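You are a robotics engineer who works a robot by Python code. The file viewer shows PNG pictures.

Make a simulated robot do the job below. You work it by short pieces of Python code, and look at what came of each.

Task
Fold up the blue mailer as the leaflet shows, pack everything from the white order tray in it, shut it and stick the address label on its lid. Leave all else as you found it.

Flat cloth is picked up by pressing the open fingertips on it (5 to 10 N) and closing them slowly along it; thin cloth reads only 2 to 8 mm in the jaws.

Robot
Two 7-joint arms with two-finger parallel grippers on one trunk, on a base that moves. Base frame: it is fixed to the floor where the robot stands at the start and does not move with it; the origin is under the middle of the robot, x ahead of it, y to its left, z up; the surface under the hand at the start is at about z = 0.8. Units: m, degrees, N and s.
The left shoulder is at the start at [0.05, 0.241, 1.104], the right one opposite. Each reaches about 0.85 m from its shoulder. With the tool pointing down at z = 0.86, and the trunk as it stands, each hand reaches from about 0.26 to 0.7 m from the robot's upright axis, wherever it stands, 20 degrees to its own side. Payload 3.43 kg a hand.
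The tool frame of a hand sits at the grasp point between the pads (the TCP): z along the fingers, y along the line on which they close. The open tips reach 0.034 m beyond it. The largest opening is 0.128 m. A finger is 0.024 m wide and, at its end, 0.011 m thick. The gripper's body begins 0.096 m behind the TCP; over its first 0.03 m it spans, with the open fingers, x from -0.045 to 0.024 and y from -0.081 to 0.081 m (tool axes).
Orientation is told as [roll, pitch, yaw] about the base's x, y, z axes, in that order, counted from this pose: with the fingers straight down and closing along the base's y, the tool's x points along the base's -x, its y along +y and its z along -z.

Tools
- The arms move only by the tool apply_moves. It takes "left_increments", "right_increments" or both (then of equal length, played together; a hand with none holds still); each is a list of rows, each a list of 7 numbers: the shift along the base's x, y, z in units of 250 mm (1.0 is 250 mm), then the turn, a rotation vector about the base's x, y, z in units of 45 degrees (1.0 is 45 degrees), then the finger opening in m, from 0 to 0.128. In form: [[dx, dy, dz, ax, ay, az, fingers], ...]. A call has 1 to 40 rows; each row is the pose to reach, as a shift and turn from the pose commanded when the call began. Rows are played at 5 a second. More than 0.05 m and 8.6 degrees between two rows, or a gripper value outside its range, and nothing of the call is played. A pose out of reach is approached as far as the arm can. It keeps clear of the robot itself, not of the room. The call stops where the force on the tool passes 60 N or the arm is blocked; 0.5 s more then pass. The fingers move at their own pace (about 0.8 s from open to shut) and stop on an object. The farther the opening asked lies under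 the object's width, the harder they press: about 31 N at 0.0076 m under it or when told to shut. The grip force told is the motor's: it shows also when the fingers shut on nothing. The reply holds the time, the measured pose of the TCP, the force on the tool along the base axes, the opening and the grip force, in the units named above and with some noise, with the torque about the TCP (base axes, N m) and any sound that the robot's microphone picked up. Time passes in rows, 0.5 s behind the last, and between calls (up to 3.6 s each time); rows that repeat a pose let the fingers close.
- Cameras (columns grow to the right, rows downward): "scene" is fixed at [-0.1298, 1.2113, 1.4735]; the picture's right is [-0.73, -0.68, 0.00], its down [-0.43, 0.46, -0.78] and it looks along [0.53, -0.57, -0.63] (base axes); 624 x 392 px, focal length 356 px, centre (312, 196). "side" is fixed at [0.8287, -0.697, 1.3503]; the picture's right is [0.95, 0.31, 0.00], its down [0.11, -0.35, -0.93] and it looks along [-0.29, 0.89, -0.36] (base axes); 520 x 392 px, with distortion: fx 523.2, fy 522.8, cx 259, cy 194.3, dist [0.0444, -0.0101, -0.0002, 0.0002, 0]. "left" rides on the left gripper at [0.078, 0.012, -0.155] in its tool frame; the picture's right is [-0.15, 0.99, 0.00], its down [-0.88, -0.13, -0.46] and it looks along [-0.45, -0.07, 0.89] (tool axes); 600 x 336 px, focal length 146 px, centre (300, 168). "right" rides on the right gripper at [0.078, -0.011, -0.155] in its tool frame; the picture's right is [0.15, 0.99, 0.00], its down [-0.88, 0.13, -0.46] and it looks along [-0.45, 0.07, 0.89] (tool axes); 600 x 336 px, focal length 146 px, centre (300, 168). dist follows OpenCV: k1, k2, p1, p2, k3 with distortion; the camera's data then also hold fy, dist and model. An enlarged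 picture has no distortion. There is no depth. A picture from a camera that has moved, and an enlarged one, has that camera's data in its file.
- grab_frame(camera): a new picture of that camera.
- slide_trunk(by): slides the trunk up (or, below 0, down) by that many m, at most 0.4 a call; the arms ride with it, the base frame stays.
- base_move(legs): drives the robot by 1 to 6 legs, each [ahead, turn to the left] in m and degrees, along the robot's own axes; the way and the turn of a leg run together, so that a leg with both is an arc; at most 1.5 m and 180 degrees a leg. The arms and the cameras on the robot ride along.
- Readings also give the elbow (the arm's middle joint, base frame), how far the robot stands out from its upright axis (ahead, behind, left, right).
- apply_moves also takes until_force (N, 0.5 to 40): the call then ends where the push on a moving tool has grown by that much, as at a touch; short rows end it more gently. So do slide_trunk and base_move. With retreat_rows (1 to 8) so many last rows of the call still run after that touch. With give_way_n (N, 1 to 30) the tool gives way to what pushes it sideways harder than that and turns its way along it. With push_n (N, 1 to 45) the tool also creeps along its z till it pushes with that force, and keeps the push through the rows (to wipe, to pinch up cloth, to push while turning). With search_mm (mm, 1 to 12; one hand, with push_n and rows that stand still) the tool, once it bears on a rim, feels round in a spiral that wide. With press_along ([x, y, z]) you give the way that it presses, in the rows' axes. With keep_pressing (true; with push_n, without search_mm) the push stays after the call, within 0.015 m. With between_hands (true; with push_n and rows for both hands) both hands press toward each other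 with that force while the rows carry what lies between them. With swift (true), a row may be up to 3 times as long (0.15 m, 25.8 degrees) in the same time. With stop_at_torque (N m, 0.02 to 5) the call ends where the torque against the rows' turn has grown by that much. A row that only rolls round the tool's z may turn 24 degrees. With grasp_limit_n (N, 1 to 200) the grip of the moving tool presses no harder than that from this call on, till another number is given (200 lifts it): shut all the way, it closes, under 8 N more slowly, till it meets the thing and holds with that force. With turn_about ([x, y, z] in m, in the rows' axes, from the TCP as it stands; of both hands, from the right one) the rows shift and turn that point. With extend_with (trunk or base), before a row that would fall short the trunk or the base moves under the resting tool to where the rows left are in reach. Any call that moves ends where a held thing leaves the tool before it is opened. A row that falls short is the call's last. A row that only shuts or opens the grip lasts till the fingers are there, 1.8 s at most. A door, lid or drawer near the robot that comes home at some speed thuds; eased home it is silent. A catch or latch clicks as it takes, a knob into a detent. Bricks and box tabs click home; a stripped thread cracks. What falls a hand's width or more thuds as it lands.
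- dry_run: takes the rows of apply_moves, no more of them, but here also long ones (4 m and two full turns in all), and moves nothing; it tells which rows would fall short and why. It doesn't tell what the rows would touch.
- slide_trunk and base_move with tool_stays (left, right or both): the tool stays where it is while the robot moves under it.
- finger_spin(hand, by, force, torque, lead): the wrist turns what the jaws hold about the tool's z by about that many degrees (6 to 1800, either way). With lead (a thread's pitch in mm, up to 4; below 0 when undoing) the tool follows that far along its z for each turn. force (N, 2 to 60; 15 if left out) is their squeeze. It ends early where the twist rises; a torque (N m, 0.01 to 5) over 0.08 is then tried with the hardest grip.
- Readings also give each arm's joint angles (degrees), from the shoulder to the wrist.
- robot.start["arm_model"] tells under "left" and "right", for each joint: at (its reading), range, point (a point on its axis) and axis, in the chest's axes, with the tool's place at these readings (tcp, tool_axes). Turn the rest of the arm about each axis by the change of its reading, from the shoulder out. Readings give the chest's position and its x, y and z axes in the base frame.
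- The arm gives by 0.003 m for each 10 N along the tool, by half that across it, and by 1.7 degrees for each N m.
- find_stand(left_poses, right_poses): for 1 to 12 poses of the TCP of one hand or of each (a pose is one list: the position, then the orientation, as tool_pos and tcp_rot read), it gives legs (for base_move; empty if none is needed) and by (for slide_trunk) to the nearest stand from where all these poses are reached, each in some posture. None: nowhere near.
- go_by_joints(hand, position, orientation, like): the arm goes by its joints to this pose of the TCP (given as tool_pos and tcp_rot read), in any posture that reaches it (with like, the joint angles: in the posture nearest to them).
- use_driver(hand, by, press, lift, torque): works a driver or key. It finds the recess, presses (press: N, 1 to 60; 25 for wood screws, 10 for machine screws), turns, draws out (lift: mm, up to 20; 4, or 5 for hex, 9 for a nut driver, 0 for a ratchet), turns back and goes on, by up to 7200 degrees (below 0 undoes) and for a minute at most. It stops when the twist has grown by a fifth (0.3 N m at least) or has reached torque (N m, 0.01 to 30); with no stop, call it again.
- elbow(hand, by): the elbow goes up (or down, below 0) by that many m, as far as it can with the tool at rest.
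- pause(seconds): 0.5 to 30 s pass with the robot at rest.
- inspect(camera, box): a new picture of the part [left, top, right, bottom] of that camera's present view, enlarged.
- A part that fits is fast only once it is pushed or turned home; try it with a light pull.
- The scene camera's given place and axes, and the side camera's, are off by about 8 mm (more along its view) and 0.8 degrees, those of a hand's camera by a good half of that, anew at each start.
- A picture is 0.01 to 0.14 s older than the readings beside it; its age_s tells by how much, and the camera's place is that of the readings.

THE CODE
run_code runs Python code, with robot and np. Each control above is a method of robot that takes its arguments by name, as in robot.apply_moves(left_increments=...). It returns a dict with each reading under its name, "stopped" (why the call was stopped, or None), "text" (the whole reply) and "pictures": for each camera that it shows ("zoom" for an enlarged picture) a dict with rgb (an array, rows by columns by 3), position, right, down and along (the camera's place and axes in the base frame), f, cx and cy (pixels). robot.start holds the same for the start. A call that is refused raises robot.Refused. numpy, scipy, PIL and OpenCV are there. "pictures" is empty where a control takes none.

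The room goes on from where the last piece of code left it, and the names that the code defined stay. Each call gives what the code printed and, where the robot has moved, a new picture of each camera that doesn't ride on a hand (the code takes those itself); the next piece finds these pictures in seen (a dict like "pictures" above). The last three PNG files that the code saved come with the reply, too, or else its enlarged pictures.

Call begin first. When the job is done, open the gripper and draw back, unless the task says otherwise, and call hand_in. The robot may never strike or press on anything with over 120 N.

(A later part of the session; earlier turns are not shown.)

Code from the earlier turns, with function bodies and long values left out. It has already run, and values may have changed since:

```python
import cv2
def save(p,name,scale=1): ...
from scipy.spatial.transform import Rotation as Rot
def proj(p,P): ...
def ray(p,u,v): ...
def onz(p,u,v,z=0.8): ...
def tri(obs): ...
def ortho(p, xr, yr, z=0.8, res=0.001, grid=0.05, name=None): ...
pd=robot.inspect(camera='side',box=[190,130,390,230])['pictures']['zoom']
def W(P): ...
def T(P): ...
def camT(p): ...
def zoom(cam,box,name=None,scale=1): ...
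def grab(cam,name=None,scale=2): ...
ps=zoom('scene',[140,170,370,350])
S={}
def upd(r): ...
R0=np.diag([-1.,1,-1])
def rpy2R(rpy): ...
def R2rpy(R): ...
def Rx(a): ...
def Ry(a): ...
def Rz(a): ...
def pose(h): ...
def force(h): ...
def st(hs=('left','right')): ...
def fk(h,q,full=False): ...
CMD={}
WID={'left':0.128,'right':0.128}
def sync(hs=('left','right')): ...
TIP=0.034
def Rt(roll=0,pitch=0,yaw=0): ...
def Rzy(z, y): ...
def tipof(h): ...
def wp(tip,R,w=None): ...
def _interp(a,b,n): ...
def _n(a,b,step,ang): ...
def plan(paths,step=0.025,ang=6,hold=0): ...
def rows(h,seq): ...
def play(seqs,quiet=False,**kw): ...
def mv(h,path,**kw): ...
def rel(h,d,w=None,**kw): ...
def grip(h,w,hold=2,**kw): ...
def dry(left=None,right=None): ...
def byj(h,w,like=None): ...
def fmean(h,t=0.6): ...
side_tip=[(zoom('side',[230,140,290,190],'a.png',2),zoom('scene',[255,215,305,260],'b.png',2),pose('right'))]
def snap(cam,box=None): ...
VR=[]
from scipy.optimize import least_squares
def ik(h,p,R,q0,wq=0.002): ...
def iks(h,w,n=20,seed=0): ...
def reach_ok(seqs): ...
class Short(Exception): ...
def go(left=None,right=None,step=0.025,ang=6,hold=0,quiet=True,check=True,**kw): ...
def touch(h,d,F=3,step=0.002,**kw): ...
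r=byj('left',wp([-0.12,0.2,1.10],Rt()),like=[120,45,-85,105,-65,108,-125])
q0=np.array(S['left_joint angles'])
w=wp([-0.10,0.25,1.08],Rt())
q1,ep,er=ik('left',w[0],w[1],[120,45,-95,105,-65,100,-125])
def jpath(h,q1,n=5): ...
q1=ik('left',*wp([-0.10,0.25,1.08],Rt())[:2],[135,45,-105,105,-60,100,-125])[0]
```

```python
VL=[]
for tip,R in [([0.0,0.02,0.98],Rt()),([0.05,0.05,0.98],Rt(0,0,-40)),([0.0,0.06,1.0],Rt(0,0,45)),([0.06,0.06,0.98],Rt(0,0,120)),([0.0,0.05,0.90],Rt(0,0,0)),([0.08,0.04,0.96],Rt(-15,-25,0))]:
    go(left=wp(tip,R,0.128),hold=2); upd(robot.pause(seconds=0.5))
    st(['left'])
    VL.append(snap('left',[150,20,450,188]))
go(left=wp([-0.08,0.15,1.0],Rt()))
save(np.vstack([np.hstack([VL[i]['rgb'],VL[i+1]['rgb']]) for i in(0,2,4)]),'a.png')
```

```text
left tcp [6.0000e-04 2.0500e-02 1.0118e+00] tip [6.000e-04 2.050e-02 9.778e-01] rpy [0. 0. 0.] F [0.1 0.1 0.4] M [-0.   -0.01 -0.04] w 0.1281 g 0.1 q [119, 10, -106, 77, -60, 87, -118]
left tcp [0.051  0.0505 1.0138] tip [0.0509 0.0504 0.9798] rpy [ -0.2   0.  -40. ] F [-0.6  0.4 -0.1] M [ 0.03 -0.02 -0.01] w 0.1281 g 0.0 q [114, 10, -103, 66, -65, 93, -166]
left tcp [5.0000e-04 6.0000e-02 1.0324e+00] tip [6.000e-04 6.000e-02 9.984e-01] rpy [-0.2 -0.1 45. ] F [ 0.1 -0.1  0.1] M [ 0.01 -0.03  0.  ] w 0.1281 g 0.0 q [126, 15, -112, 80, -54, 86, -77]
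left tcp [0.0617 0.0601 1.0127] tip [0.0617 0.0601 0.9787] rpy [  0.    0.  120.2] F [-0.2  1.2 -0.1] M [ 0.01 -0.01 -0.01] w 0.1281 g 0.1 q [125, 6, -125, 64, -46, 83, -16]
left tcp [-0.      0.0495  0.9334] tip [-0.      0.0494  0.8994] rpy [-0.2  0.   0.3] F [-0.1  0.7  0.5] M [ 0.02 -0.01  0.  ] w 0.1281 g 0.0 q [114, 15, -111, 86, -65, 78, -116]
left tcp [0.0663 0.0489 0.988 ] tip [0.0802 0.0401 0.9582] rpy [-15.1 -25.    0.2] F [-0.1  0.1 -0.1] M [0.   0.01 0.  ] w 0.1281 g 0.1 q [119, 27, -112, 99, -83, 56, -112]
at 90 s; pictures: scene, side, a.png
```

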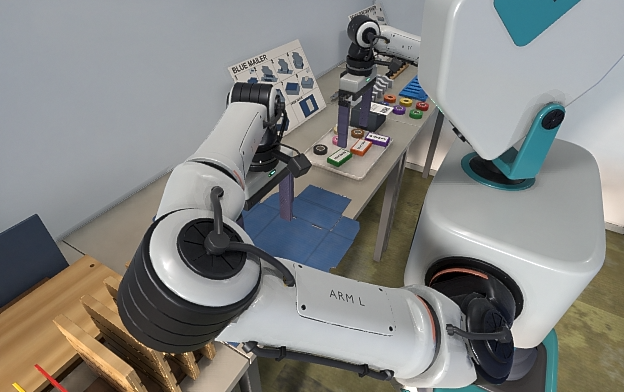

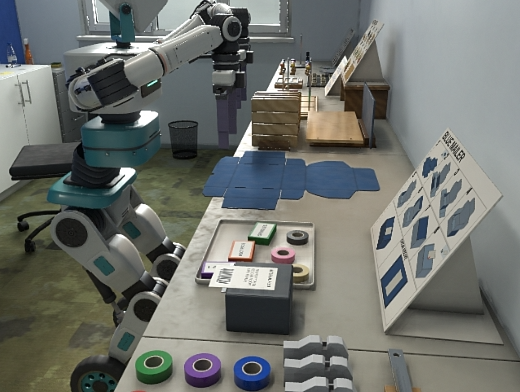

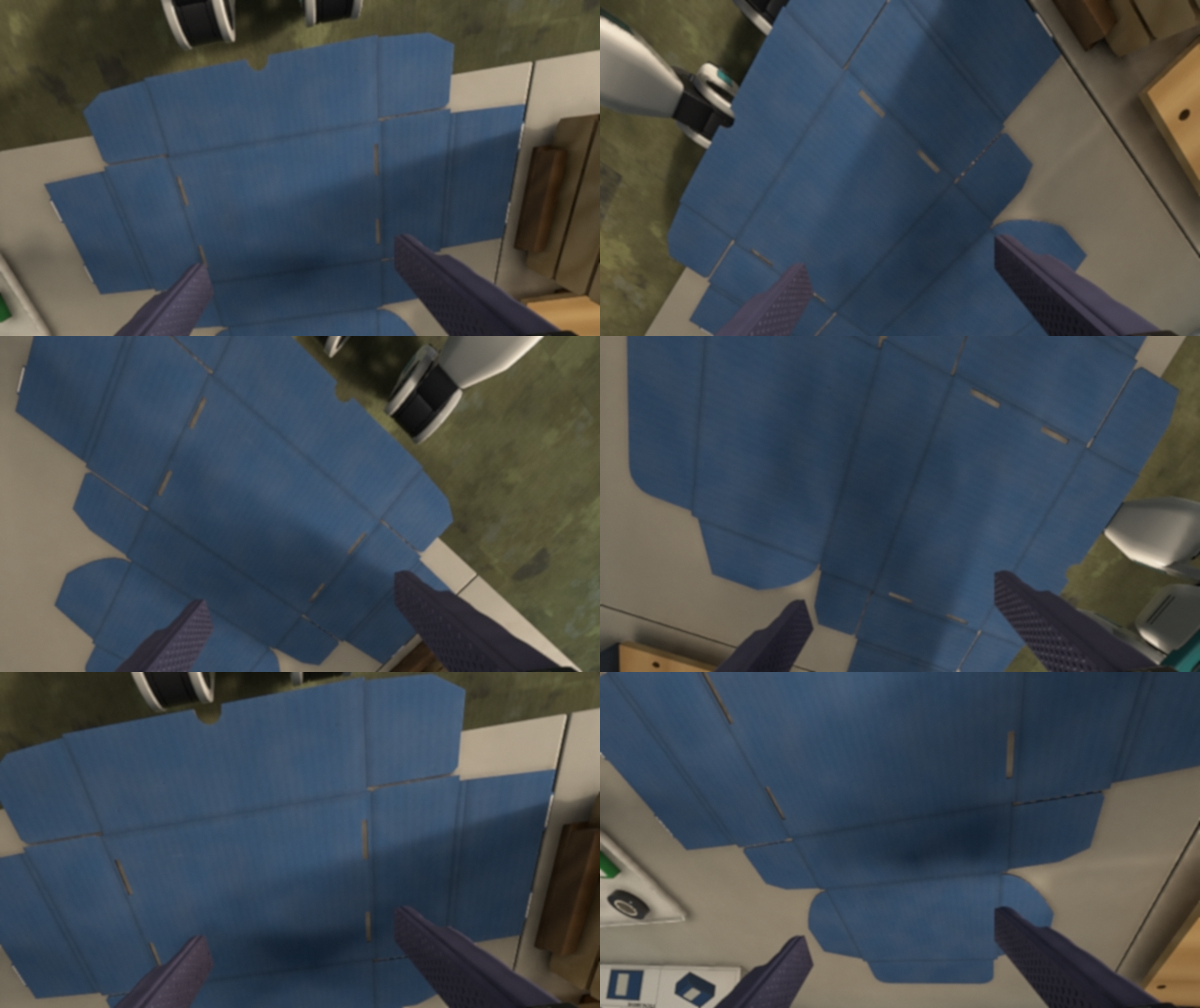

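```python
from scipy import ndimage as ndi
half=np.array([(-0.149,0.011),(-0.149,0.1145),(-0.147,0.1145),(-0.1445,0.164),(-0.132,0.188),(-0.084,0.188),(-0.080,0.184),(-0.0785,0.1895),(-0.076,0.1895),(-0.0755,0.1955),(-0.0735,0.2655),(0.0735,0.2655),(0.0755,0.1955),(0.076,0.1895),(0.0785,0.1895),(0.080,0.184),(0.084,0.188),(0.132,0.188),(0.1445,0.164),(0.149,0.1145),(0.153,0.107),(0.157,0.122),(0.17,0.138),(0.195,0.158),(0.219,0.170),(0.277,0.170),(0.298,0.107),(0.306,0.107),(0.306,0.1035),(0.356,0.1035),(0.369,0.099),(0.374,0.086)])
def blueness(rgb):
    f=rgb.astype(float)+3; return (f[...,2]-f[...,0])/(f.sum(-1))
def contour_pts(p,step=3):
    f=p['rgb'].astype(float); b=blueness(p['rgb']); m=(b>0.10)&(f[...,1]>f[...,0]*1.15)
    m=ndi.binary_opening(m,iterations=1); lab,n=ndi.label(m); m=lab==(1+np.argmax(np.bincount(lab.ravel())[1:]))
    m=ndi.binary_fill_holes(ndi.binary_closing(np.pad(m,5,'edge'),iterations=2))[5:-5,5:-5]
    big=cv2.resize(ndi.gaussian_filter(m.astype(np.float32),0.8),None,fx=4,fy=4,interpolation=cv2.INTER_LINEAR)>0.5
    c=max(cv2.findContours(big.astype(np.uint8),cv2.RETR_EXTERNAL,cv2.CHAIN_APPROX_NONE)[0],key=len)[:,0,:][::step*4]
    c=(c+0.5)/4
    # keep where outside is not purple
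    pur=ndi.binary_dilation(ndi.binary_opening((f[...,2]>f[...,1]*1.12)&(f[...,0]>f[...,1]*0.92),iterations=2),iterations=6)
    H,Wd=m.shape; ok=(c[:,0]>4)&(c[:,0]<Wd-4)&(c[:,1]>4)&(c[:,1]<H-4); c=c[ok]
    return c[~pur[c[:,1].astype(int),c[:,0].astype(int)]]
def corr(p,x):   # x: 3 shift in cam axes (m), 3 rotvec in cam axes (rad)
    C=np.stack([p['right'],p['down'],p['along']],1); U,_,Vt=np.linalg.svd(C); C=U@Vt; q=dict(p)
    q['position']=np.array(p['position'])+C@x[:3]; C2=C@Rot.from_rotvec(x[3:6]).as_matrix()
    q['right'],q['down'],q['along']=C2.T; return q
def back(p,c,z):
    d=np.outer((c[:,0]-p['cx'])/p['f'],p['right'])+np.outer((c[:,1]-p['cy'])/p.get('fy',p['f']),p['down'])+p['along']
    return p['position']+d*((z-p['position'][2])/d[:,2])[:,None]
def polydist(P,poly):
    A=poly;B=np.roll(poly,-1,0);D=B-A
    t=np.clip(((P[:,None]-A)*D).sum(-1)/(D*D).sum(-1),0,1); V=P[:,None]-(A+t[...,None]*D); d=np.linalg.norm(V,axis=-1); k=d.argmin(1); i=np.arange(len(P))
    return d[i,k]*np.sign(D[k,0]*V[i,k,1]-D[k,1]*V[i,k,0])
ps['cam']='scene'; pdT=camT(pd); pdT['cam']='side'
views=VR+VL+[ps,pdT]; CP=[contour_pts(p) for p in views]; print([len(c) for c in CP])
cams=['right','left','scene','side']; ZB=0.803
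def res(x,ret=False):
    out=[]; bx=x[24:28]; bias=x[28:32]
    poly=np.vstack([half,(half*[1,-1])[::-1]])*bx[3]; poly=poly@Rz(np.degrees(bx[2]))[:2,:2].T+bx[:2]
    for p,c in zip(views,CP):
        k=cams.index(p['cam']); q=corr(p,x[6*k:6*k+6]); out.append((polydist(back(q,c,ZB)[:,:2],poly)-bias[k])*1000*(0.4 if k==3 else 1))
    if ret: return out
    pr=[x[6*k:6*k+6]/np.array([s,s,s*1.5,a,a,a])*3 for k,(s,a) in enumerate([(0.003,0.006),(0.003,0.006),(0.006,0.01),(0.006,0.01)])]
    return np.concatenate(out+pr+[bias*3000])
x0=np.zeros(32); x0[27]=1.02; x0[24]=-0.004
s=least_squares(res,x0,loss='soft_l1',f_scale=1.0,x_scale=0.001); XC=s.x
for k in range(4): print(cams[k],(XC[6*k:6*k+3]*1000).round(1),np.degrees(XC[6*k+3:6*k+6]).round(2))
print(XC[24:].round(4)); print([round(float(np.median(np.abs(o))),2) for o in res(XC,True)])
CAL={c:XC[6*k:6*k+6].copy() for k,c in enumerate(cams)}
ims=[ortho(corr(p,CAL[p['cam']]),(-0.18,0.40),(-0.3,0.3),z=ZB,res=0.0005,grid=0.05) for p in (VR[0],ps)]
save(ims[0],'a.png'); save(ims[1],'b.png')
```

```text
[368, 251, 290, 358, 274, 229, 379, 283, 306, 280, 373, 308, 457, 366]
right [-1.3 -2.6 11.9] [-0.11  0.76 -0.12]
left [-6.7  1.5  4.5] [-0.34  1.01  0.16]
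scene [ 5.6  0.5 -7.4] [ 0.02  0.04 -0.16]
side [-0.1 -8.8  4.4] [-0.08  0.13  0.11]
[-6.1000e-03  2.3000e-03  4.3000e-03  1.0034e+00 -9.0000e-04 -1.4000e-03
 -7.0000e-04 -2.0000e-04]
[1.16, 0.56, 0.76, 0.81, 0.72, 1.25, 1.2, 0.92, 0.73, 2.15, 1.71, 1.1, 0.83, 0.52]
at 90 s; pictures: a.png, b.png
```

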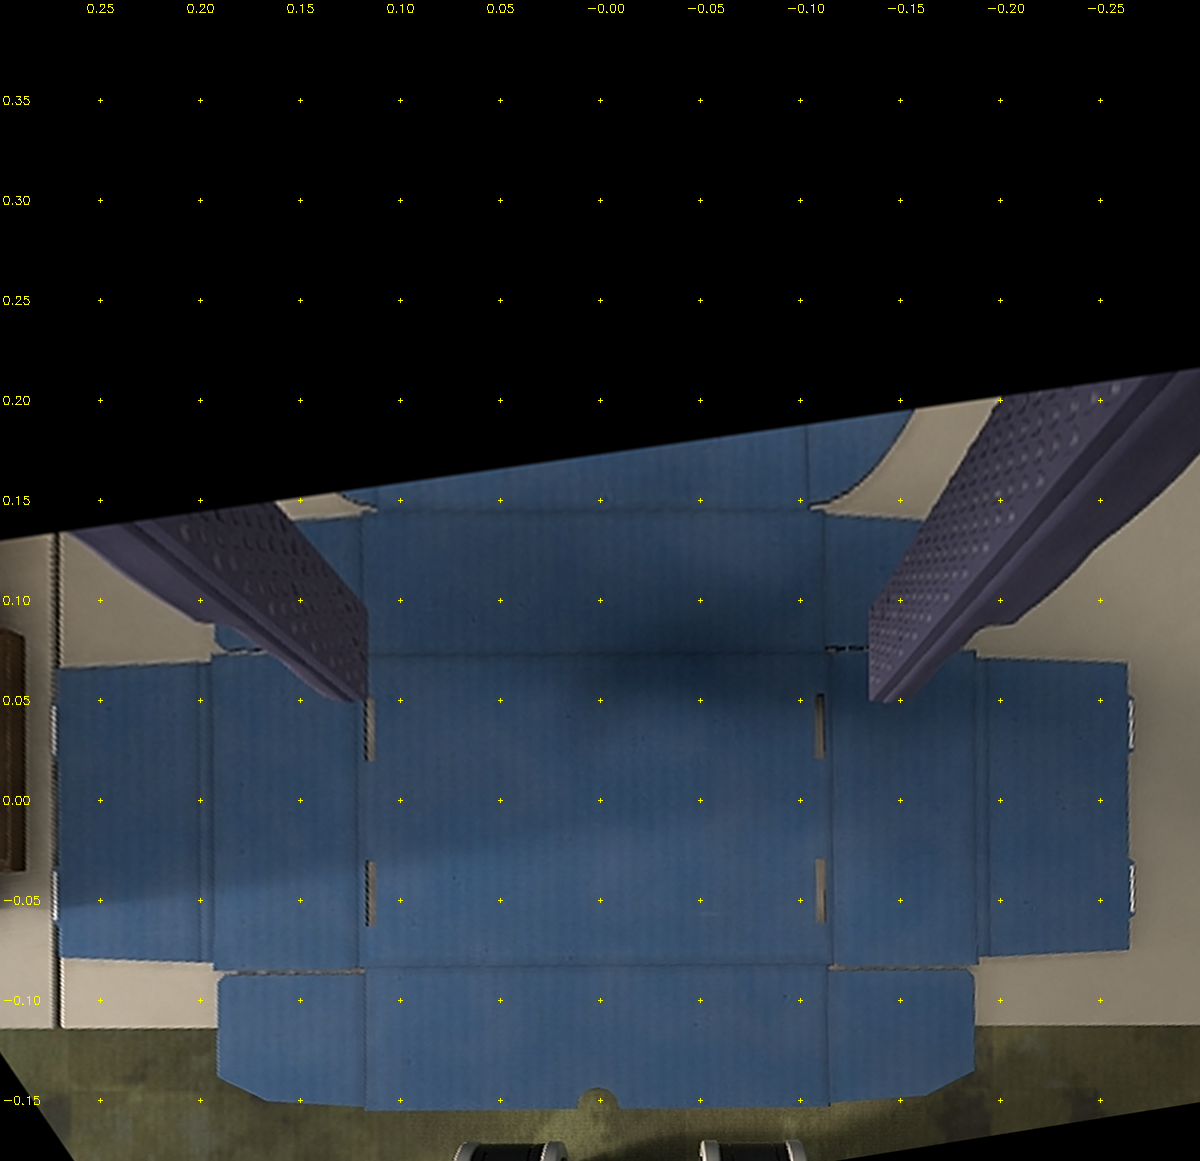

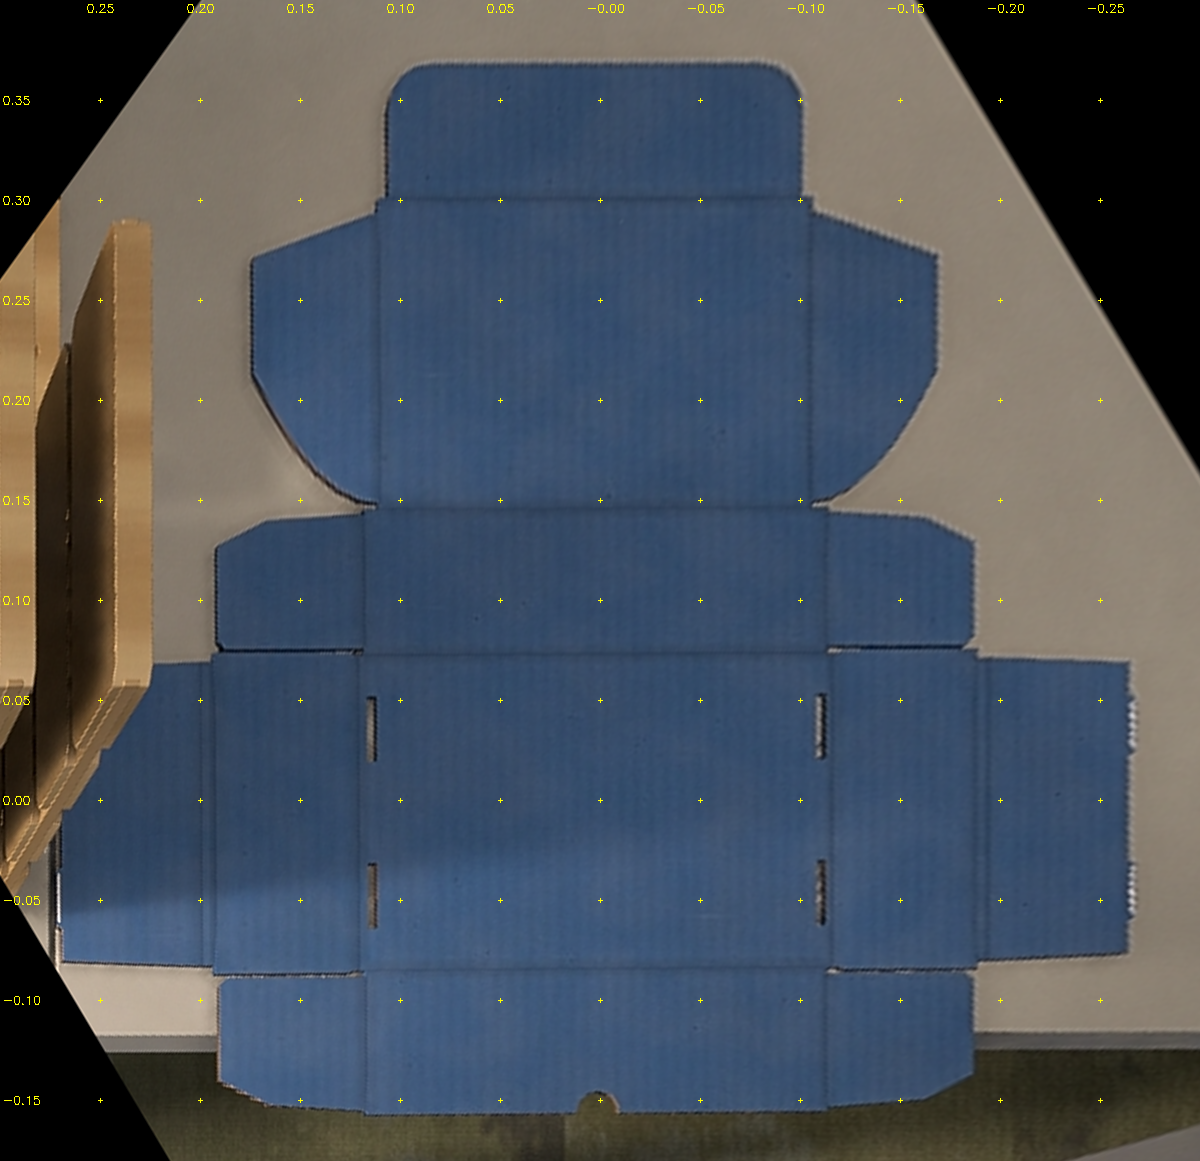

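```python
def draw(p,polys,name=None,scale=2,color=(255,255,0),im=None,closed=True):
    if im is None: im=cv2.resize(p['rgb'],None,fx=scale,fy=scale,interpolation=cv2.INTER_CUBIC)
    for P in polys:
        P=np.array(P,float)
        if ((P-p['position'])@p['along']).min()<0.01: continue
        uv=proj(p,P)*scale-0.5
        cv2.polylines(im,[np.round(uv*8).astype(np.int32)],closed,color,1,cv2.LINE_AA,3)
    if name: save(im,name)
    return im
def fingerpolys(ps_,w):
    p,R=ps_; out=[]
    for s in(1,-1):
        y0,y1=s*w/2,s*(w/2+0.011)
        for z in(0.034,-0.005): out.append([p+R@np.array(c) for c in[(-0.012,y0,z),(0.012,y0,z),(0.012,y1,z),(-0.012,y1,z)]])
    return out
a=draw(corr(VR[0],CAL['right']),fingerpolys(VR[0]['tool'],0.128)); a=draw(VR[0],fingerpolys(VR[0]['tool'],0.128),im=a,color=(255,0,0))
b=draw(corr(VL[0],CAL['left']),fingerpolys(VL[0]['tool'],0.128)); b=draw(VL[0],fingerpolys(VL[0]['tool'],0.128),im=b,color=(255,0,0))
save(np.vstack([a[350:],b[350:]]),'a.png')
sd,sc,tp=side_tip[0]
draw(corr(sd,CAL['side']),fingerpolys(tp,0),'b.png'); draw(corr(sc,CAL['scene']),fingerpolys(tp,0),'c.png');
```

```text
at 90 s; pictures: a.png, b.png, c.png
```

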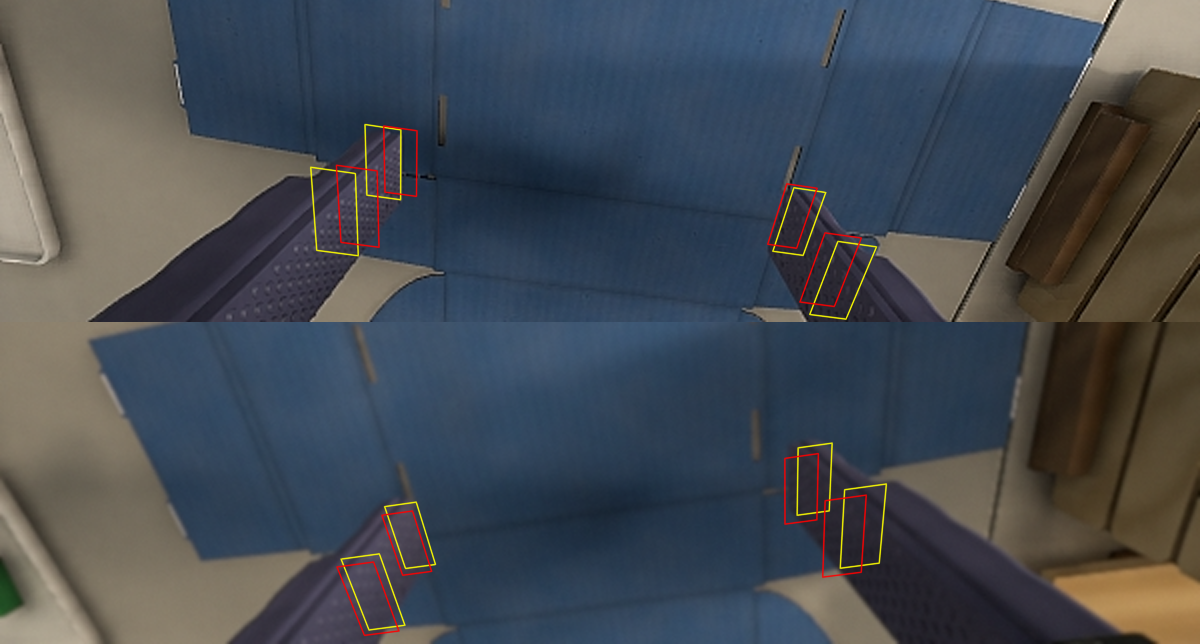

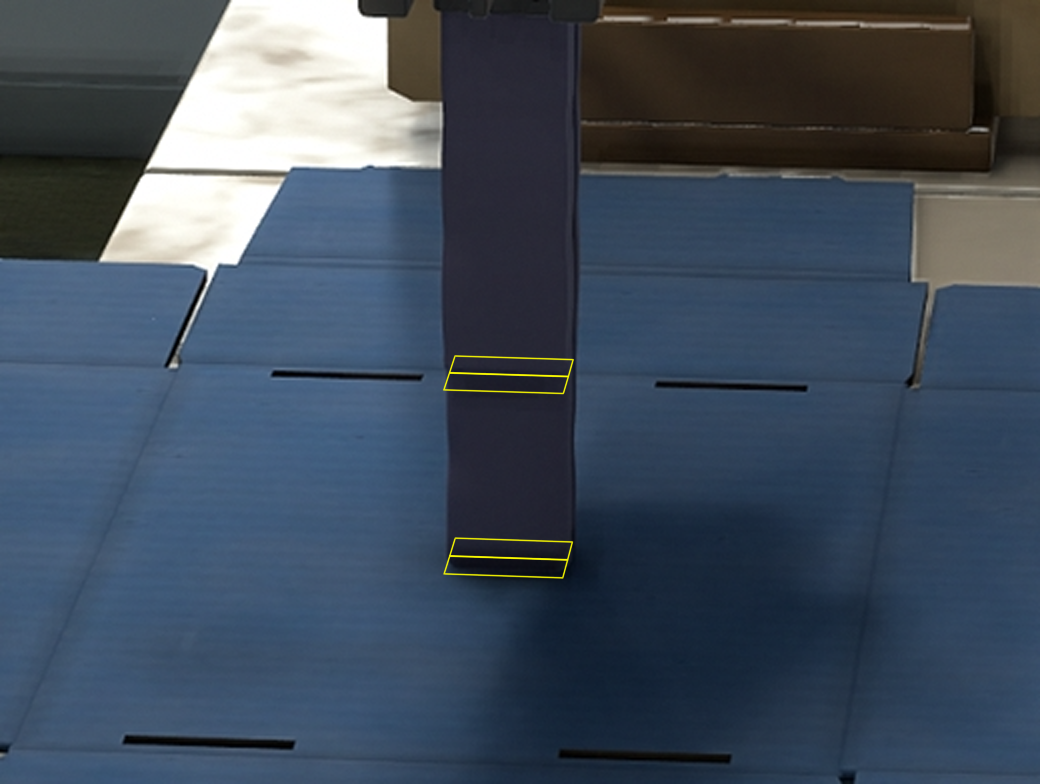

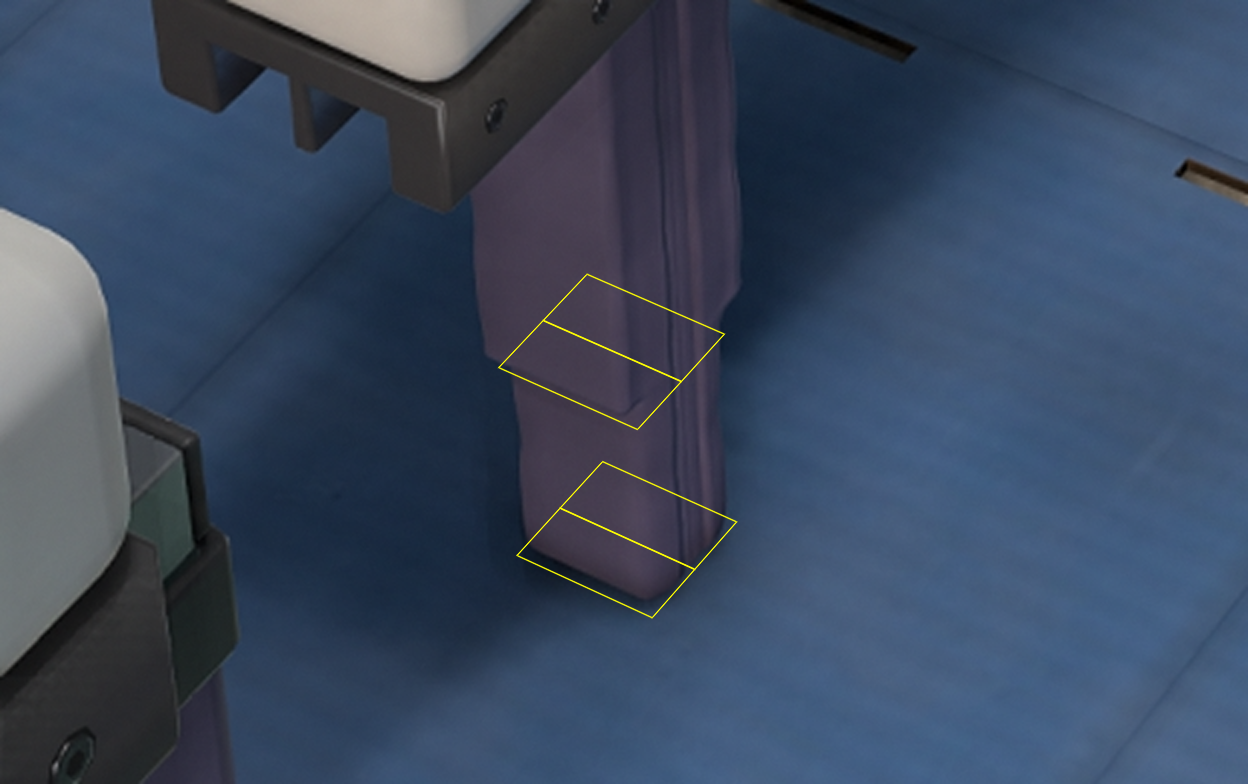

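```python
def _fin(p,cam):
    q=corr(camT(p),CAL[cam]); q['cam']=cam
    if cam in('left','right'): q['tool']=pose(cam)
    return q
def zoom(cam,box,name=None,scale=2):
    p=robot.inspect(camera=cam,box=[float(b) for b in box])['pictures']['zoom']
    if name: save(p,name,scale)
    return _fin(p,cam)
def grab(cam,name=None,scale=2):
    p=robot.grab_frame(camera=cam)['pictures'][cam]
    if name: save(p,name,scale)
    return _fin(p,cam)
def look(cam,P,half_m=0.15,name=None,scale=2):
    g=grab(cam); uv=proj(g,P); d=(np.array(P)-g['position'])@g['along']; r=half_m*g['f']/d; H,Wd=g['rgb'].shape[:2]
    ry=r*H/Wd
    return zoom(cam,[max(0,uv[0]-r),max(0,uv[1]-ry),min(Wd,uv[0]+r),min(H,uv[1]+ry)],name,scale)
# mailer model: panels in flat coordinates; (parent, hinge point, hinge dir), fold up = positive
A_,B_=0.0785,0.1178; ZH=0.8015
PAN={'base':(None,None,None,[(-A_,-B_),(A_,-B_),(A_,B_),(-A_,B_)]),
 'F':('base',(-A_,0),(0,1),[(-A_,-.115),(-A_,.115),(-.150,.115),(-.150,-.115)]),
 'B':('base',(A_,0),(0,-1),[(A_,-.115),(A_,.115),(.151,.115),(.151,-.115)]),
 'lid':('B',(.151,0),(0,-1),[(.151,-.1075),(.151,.1075),(.306,.1075),(.306,-.1075)]),
 'tuck':('lid',(.306,0),(0,-1),[(.306,-.104),(.306,.104),(.356,.104),(.369,.099),(.374,.086),(.374,-.086),(.369,-.099),(.356,-.104)])}
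for n,s in(('L',1),('R',-1)):
    m=lambda L:[(a,b*s) for a,b in L]
    PAN['eF'+n]=('F',(0,.115*s),(s,0),m([(-.081,.115),(-.081,.185),(-.085,.189),(-.133,.189),(-.145,.165),(-.148,.115)]))
    PAN['eB'+n]=('B',(0,.115*s),(s,0),m([(.081,.115),(.081,.185),(.085,.189),(.133,.189),(.145,.165),(.148,.115)]))
    PAN['S'+n]=('base',(0,B_*s),(s,0),m([(-A_,B_),(-A_,.191),(A_,.191),(A_,B_)]))
    PAN['sp'+n]=('S'+n,(0,.191*s),(s,0),m([(-.076,.191),(-.076,.197),(.076,.197),(.076,.191)]))
    PAN['I'+n]=('sp'+n,(0,.197*s),(s,0),m([(-.0755,.197),(-.072,.267),(.072,.267),(.0755,.197)]))
    PAN['D'+n]=('lid',(0,.1075*s),(s,0),m([(.153,.1075),(.157,.122),(.17,.139),(.195,.159),(.219,.171),(.277,.171),(.299,.1075)]))
BOX={k:0. for k in PAN if k!='base'}; BOX.update(u=-0.0055,v=0.0023,yaw=0.25,z=0.)
def frames(b):
    Fr={'base':(Rz(b['yaw']),np.array([b['u'],b['v'],ZH+b['z']]))}
    for k,(par,c,d,_) in PAN.items():
        if par is None: continue
        Rp,tp=Fr[par]; Rl=Rot.from_rotvec(np.radians(b[k])*np.array([*d,0.])).as_matrix(); c=np.array([*c,0.])
        Fr[k]=(Rp@Rl,tp+Rp@(c-Rl@c))
    return Fr
def bpt(k,xy,n=0.,b=None):
    R,t=frames(b or BOX)[k]; return R@np.array([*xy,n])+t
def bpolys(b=None):
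    Fr=frames(b or BOX); return {k:np.array([Fr[k][0]@np.array([*c,0])+Fr[k][1] for c in PAN[k][3]]) for k in PAN}
def over(p,name=None,b=None,scale=2,keys=None): 
    P=bpolys(b); return draw(p,[P[k] for k in (keys or P)],name,scale)
def boxedges(lo,hi):
    c=[(lo[0],lo[1]),(hi[0],lo[1]),(hi[0],hi[1]),(lo[0],hi[1])]
    return [[(*a,lo[2]) for a in c],[(*a,hi[2]) for a in c]]+[[(*a,lo[2]),(*a,hi[2])] for a in c]
def handboxes(h,w):
    L=[]
    for s in(1,-1):
        for t,z0,z1 in((0.011,-0.005,0.034),(0.016,-0.096,-0.005)):
            ys=sorted([s*w/2,s*(w/2+t)]); L.append(((-0.012,ys[0],z0),(0.012,ys[1],z1)))
    yc=0.012 if h=='left' else -0.012
    L+=[((-0.024,-0.081,-0.145),(0.024,0.081,-0.096)),((-0.045,-0.02,-0.14),(-0.024,0.02,-0.096)),((-0.04,-0.04,-0.29),(0.04,0.04,-0.145)),((0.04,yc-0.025,-0.185),(0.10,yc+0.025,-0.145))]
    return L
def handpolys(h,ps_=None,w=None):
    p,R=ps_ or pose(h); w=S[h+'_width'] if w is None else w
    return [np.array(e)@R.T+p for lo,hi in handboxes(h,w) for e in boxedges(lo,hi)]
go(right=wp([0.0,-0.20,0.90],Rt(0,0,-17)))
p=look('side',[0.0,-0.2,1.05],0.25); draw(p,handpolys('right'),'a.png')
go(right=wp([0.0,-0.20,0.90],Rt(0,0,-90)))
p=look('side',[0.0,-0.2,1.05],0.25); draw(p,handpolys('right'),'b.png')
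over(grab('right'),'c.png');
```

```text
at 95 s; pictures: scene, side, a.png, b.png, c.png
```

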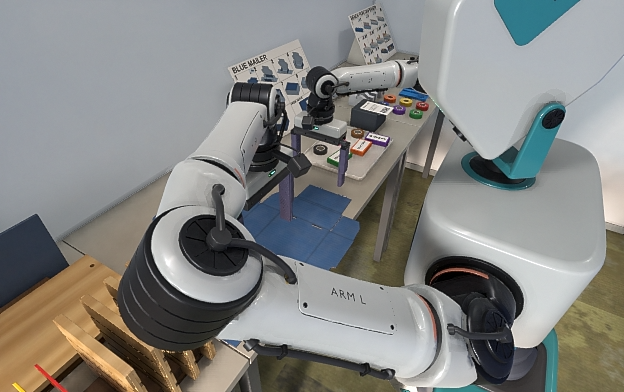

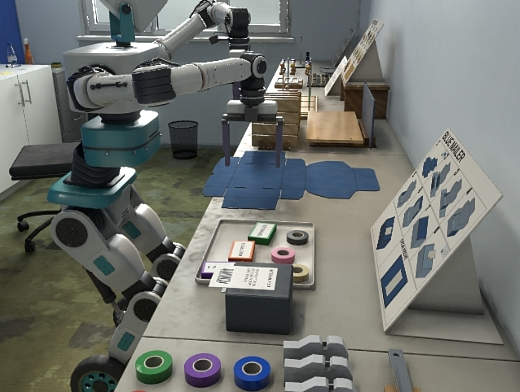

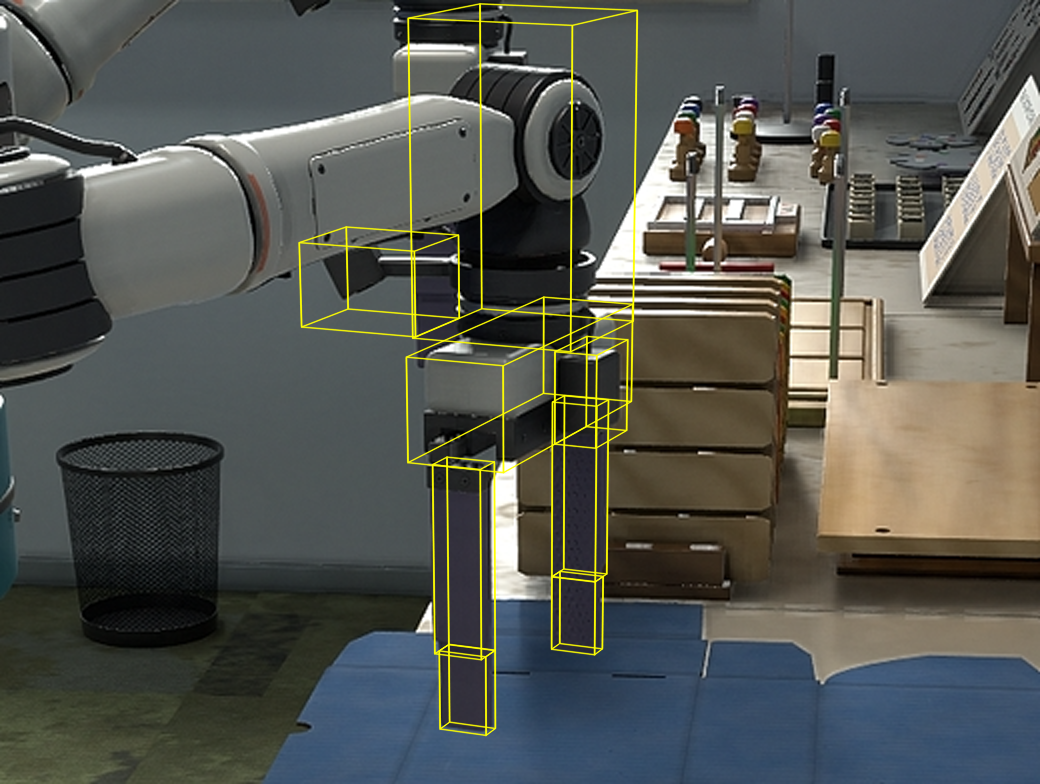

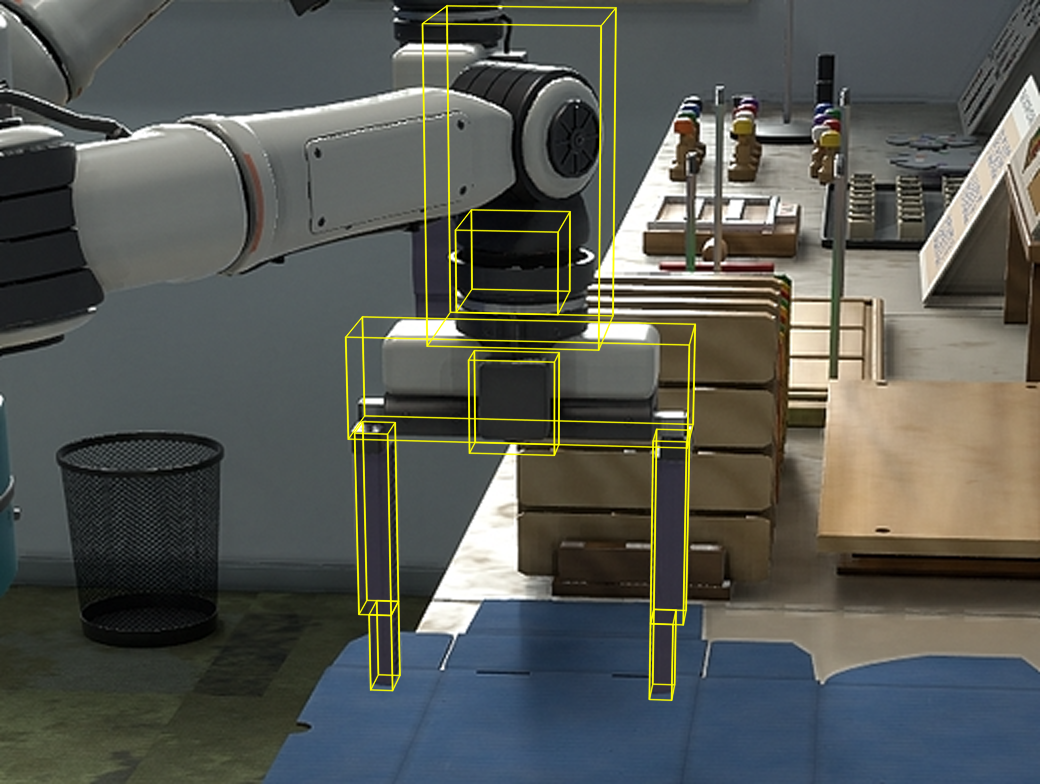

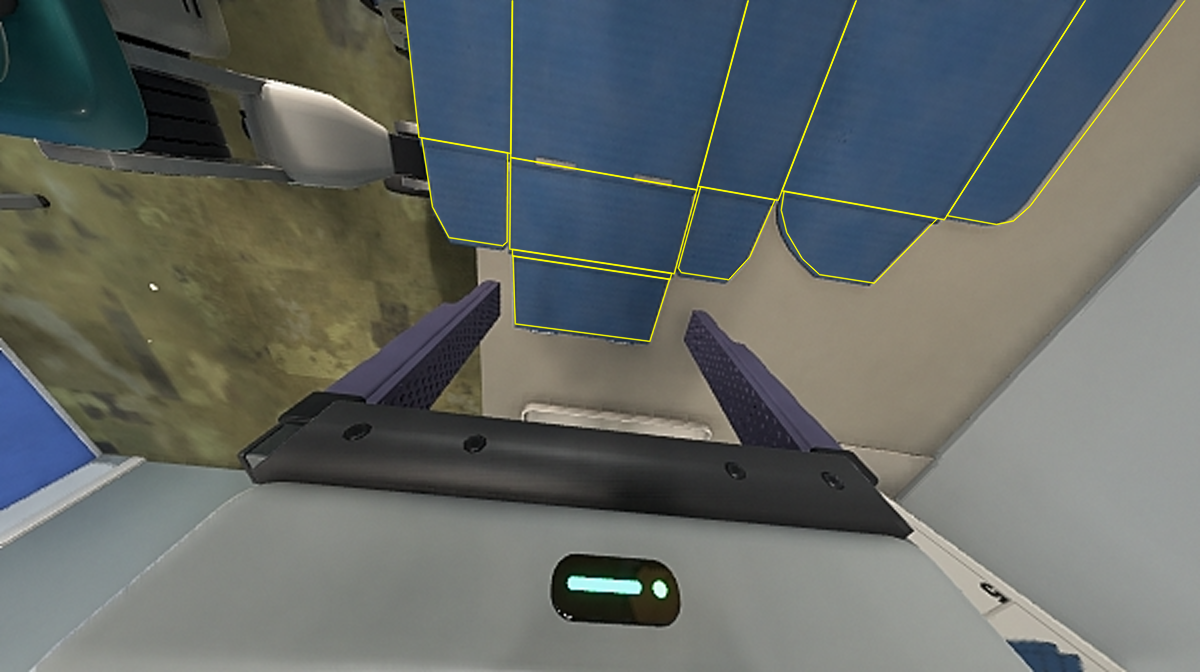

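```python
def _boxpts(lo,hi,d=0.008):
    ax=[np.linspace(lo[i],hi[i],max(2,int(np.ceil((hi[i]-lo[i])/d))+1)) for i in range(3)]
    G=np.stack(np.meshgrid(*ax,indexing='ij'),-1).reshape(-1,3)
    on=((np.abs(G-lo)<1e-9)|(np.abs(G-hi)<1e-9)).any(1); return G[on]
def handboxes(h,w):
    L=[]
    for s in(1,-1):
        for t,z0,z1 in((0.011,-0.005,0.034),(0.016,-0.096,-0.005)):
            ys=sorted([s*w/2,s*(w/2+t)]); L.append(((-0.012,ys[0],z0),(0.012,ys[1],z1)))
    yc=0.012 if h=='left' else -0.012; yh=max(0.067,w/2+0.017)
    L+=[((-0.024,-yh,-0.145),(0.024,yh,-0.096)),((-0.045,-0.02,-0.14),(-0.024,0.02,-0.096)),((-0.04,-0.04,-0.275),(0.04,0.04,-0.145)),((0.04,yc-0.025,-0.185),(0.10,yc+0.025,-0.145))]
    return L
def d2boxes(P,boxes):
    return np.min([np.linalg.norm(np.maximum(np.maximum(np.array(lo)-P,P-np.array(hi)),0),axis=1) for lo,hi in boxes],0)
def hpts(h,w3,sel=slice(None),d=0.012):
    p,R,w=w3; return np.vstack([_boxpts(np.array(lo),np.array(hi),d) for lo,hi in handboxes(h,w)[sel]])@R.T+p
ENV={'table':((-0.115,-1.5,0.77),(0.55,1.5,0.7995)),'wood':((-0.07,0.325,0.8),(0.16,0.6,0.975)),'woodbase':((-0.04,0.286,0.8),(0.09,0.33,0.84)),'tray':((-0.08,-0.68,0.8),(0.18,-0.345,0.835)),'leaflet':((0.30,-0.72,0.8),(0.55,-0.33,1.1))}
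def panpts(b=None,d=0.006):
    Fr=frames(b or BOX); out={}
    for k in PAN:
        if k not in _PP:
            poly=np.array(PAN[k][3]); G=np.stack(np.meshgrid(np.arange(poly[:,0].min(),poly[:,0].max(),d),np.arange(poly[:,1].min(),poly[:,1].max(),d)),-1).reshape(-1,2)
            G=G[[cv2.pointPolygonTest(poly.astype(np.float32),(float(a),float(c)),False)>=0 for a,c in G]]
            E=np.vstack([np.linspace(a,c,max(2,int(np.linalg.norm(c-a)/0.003))) for a,c in zip(poly,np.roll(poly,-1,0))])
            _PP[k]=np.c_[np.vstack([G,E]),np.zeros(len(G)+len(E))]
        out[k]=_PP[k]@Fr[k][0].T+Fr[k][1]
    return out
_PP={}
def clear(h,w3,b=None,other=None,lim=0.02):
    w3=(w3[0],w3[1],WID[h] if w3[2] is None else w3[2]); p,R,w=w3; out={}
    P=hpts(h,w3)
    for k,e in ENV.items(): out[k]=d2boxes(P,[e]).min()
    o='left' if h=='right' else 'right'; ow=other or (*CMD[o],WID[o])
    out['hand']=d2boxes((P-ow[0])@ow[1],handboxes(o,WID[o] if ow[2] is None else ow[2])).min()
    hb=handboxes(h,w)
    for k,Q in panpts(b).items():
        Ql=(Q-p)@R; out[k+'.f']=d2boxes(Ql,hb[:4]).min(); out[k+'.BODY']=d2boxes(Ql,hb[4:]).min()
    return {k:int(round(v*1000)) for k,v in out.items() if v<(0.06 if k=='hand' else lim)}
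go(right=wp([0.0,-0.06,0.90],Rt(0,0,-90),0.0),left=wp([-0.10,0.2,1.0],Rt(),0.0))
upd(robot.base_move(legs=[[-0.07,0]])); sync(); print(T([*S['robot x, y, heading'][:2],0]),S['robot x, y, heading'][2])
RH=Rt(15,0,0)@R0.T@Rt(0,0,-90); print(RH.round(2))
go(right=wp([0.015,-0.055,0.825],RH))
touch('right',[0,0,-0.03],4); rel('right',[0,0,-0.003]); st()
RP=Rt(0,-45,0)
def Epose(E,R,w=0.0):  # leading (upper) tip edge, tool -x side
    return wp(np.array(E)+0.012*R[:,0],R,w)
for E in([-0.135,0.06,0.775],[-0.058,0.06,0.848]): print(clear('left',Epose(E,RP)))
dry(left=[wp([-0.16,0.10,0.90],RP),Epose([-0.17,0.06,0.81],RP),Epose([-0.165,0.06,0.775],RP),Epose([-0.135,0.06,0.775],RP),Epose([-0.058,0.06,0.848],RP)]);
```

```text
[-0.54782714  0.00688776  0.        ] 12.2
[[-0.    1.    0.  ]
 [ 0.97  0.    0.26]
 [ 0.26  0.   -0.97]]
touch tip [ 0.0156 -0.0521  0.8054] F [ 0.1 -1.1  1.4]
left tcp [-0.1692  0.1998  1.033 ] tip [-0.1689  0.1998  0.999 ] rpy [ 0.  -0.4  0.1] F [ 0.   0.2 -0.1] M [ 0.04 -0.03  0.02] w 0.0 g 24.3 q [133, 47, -110, 114, -59, 90, -118]
right tcp [ 0.0154 -0.0607  0.8383] tip [ 0.0155 -0.0521  0.8054] rpy [  0.   14.7 -90.2] F [-0.8  0.4  5.8] M [-0.02  0.11  0.  ] w 0.0002 g 23.4 q [87, 21, -93, 69, -81, 74, -43]
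{'F.f': 4}
{}
left hand would fall short: row 5, 6, 7, 8, 9 (row 5: joint 4 at its end (1 is at the shoulder); short by 0.018 m and 5.0 degrees; another posture of the arm reaches the last pose; with extend_with the robot looks for a place from which the rows are in reach)
at 103 s; pictures: scene, side
```

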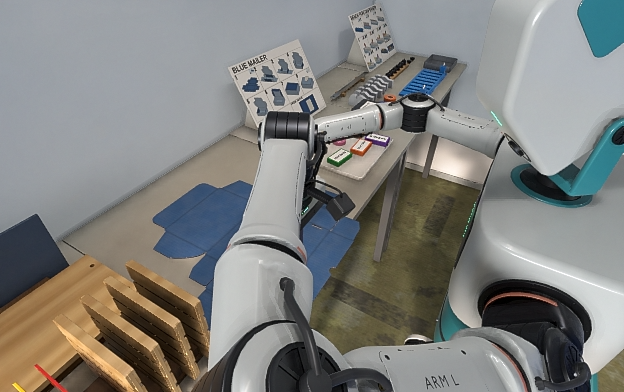

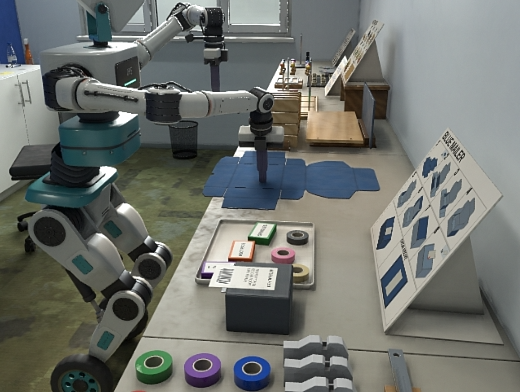

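```python
rel('right',[0,0,-0.002])
RP=Rt(0,-35,0); v=0.05
path=[wp([-0.16,0.10,0.90],RP),Epose([-0.17,v,0.81],RP),Epose([-0.165,v,0.778],RP),Epose([-0.143,v,0.778],RP)]
print([clear('left',w) for w in path], clear('left',Epose([-0.058,v,0.848],RP)))
dry(left=path+[Epose([-0.135,v,0.80],RP),Epose([-0.058,v,0.848],RP)])
go(left=path); st()
p=look('side',[-0.08,0.0,0.85],0.2); over(p,'a.png'); grab('right','b.png');
```

```text
[{}, {'F.f': 17}, {}, {'F.f': 3}] {}
every row is in reach
left tcp [-0.1738  0.0503  0.7988] tip [-0.1545  0.0504  0.7708] rpy [  0.3 -34.7  -0.1] F [-0.7 -0.7 -0.5] M [-0.01 -0.01 -0.02] w 0.0 g 23.8 q [108, 4, -129, 130, -130, 74, -41]
right tcp [ 0.0154 -0.0607  0.8382] tip [ 0.0156 -0.0521  0.8053] rpy [  0.2  14.6 -90.2] F [-1.3 -1.8  8.5] M [-0.08  0.09 -0.03] w 0.0002 g 23.7 q [87, 21, -93, 69, -81, 74, -43]
at 106 s; pictures: scene, side, a.png, b.png
```

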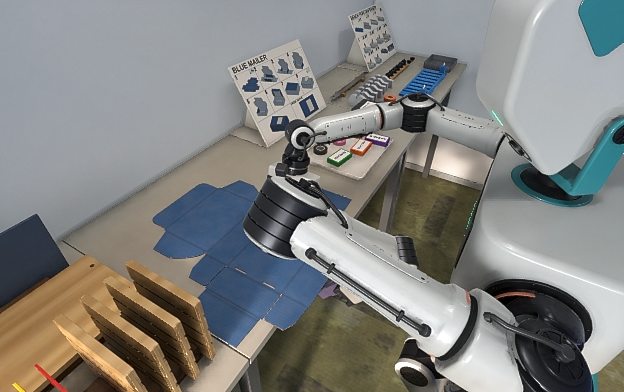

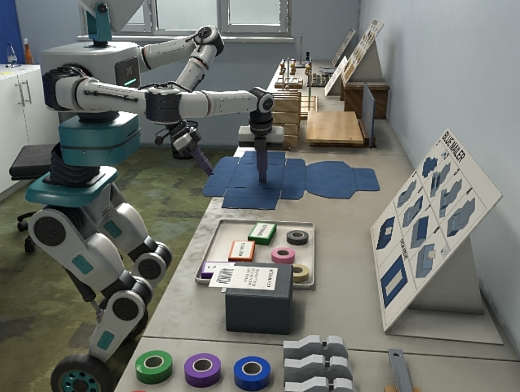

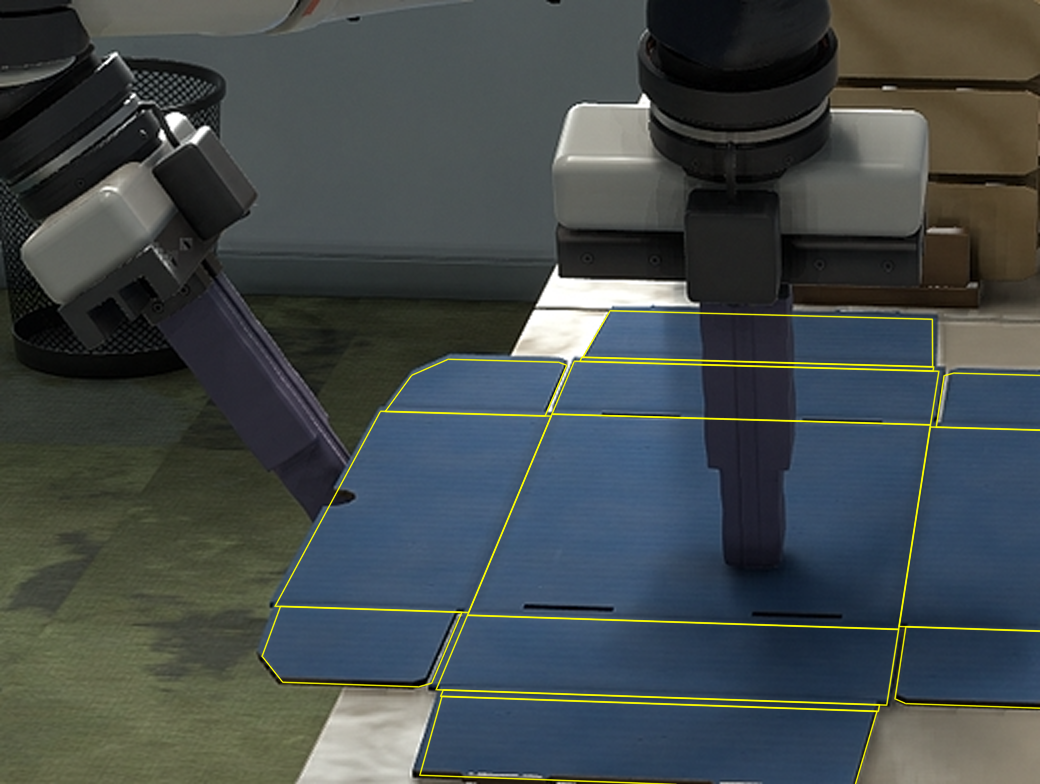

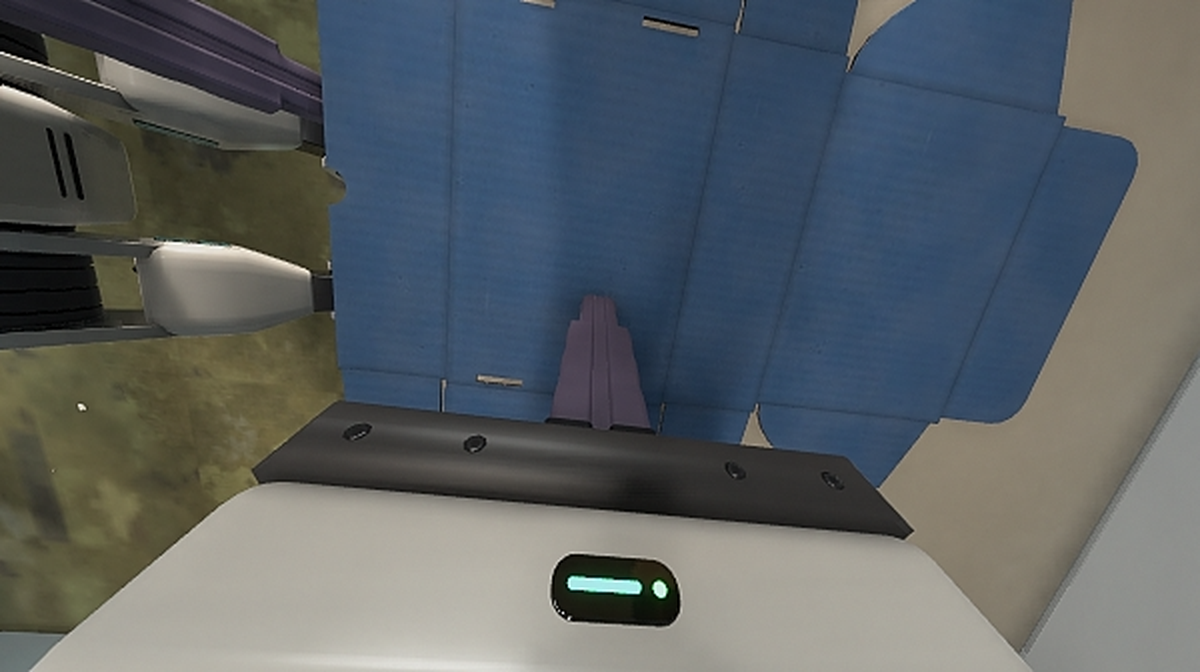

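```python
def EF(th,v=0.05,R=RP,d=0.02):
    hg=np.array([BOX['u']-A_,v,ZH]); t=np.radians(th); e=np.array([-np.cos(t),0,np.sin(t)]); n=np.array([np.sin(t),0,np.cos(t)])
    al=np.degrees(np.arctan2(-R[2,2],R[0,2]))
    if th<al: return hg+0.0715*e-0.0015*n+d*R[:,2]
    return hg+(0.0715-d)*e-0.0015*n
for ths in([0,5,10],[15,20,25,30],[40,50,60],[70,80,90]):
    go(left=[Epose(EF(t),RP) for t in ths],step=0.006)
    t,f=fmean('left'); print(ths[-1],f.round(2),force('right').round(1))
BOX['F']=90
p=look('side',[-0.05,0.0,0.85],0.2); over(p,'a.png'); over(grab('right'),'b.png');
```

```text
10 [-1.86  1.83 -1.8 ] [1.  0.6 7.9]
30 [-3.9   1.86 -2.6 ] [ 2.2  0.6 11.4]
60 [-3.    1.26 -2.5 ] [4.3 2.3 9.6]
90 [-3.76  2.03 -2.3 ] [5.2 0.4 7.5]
at 115 s; pictures: scene, side, a.png, b.png
```

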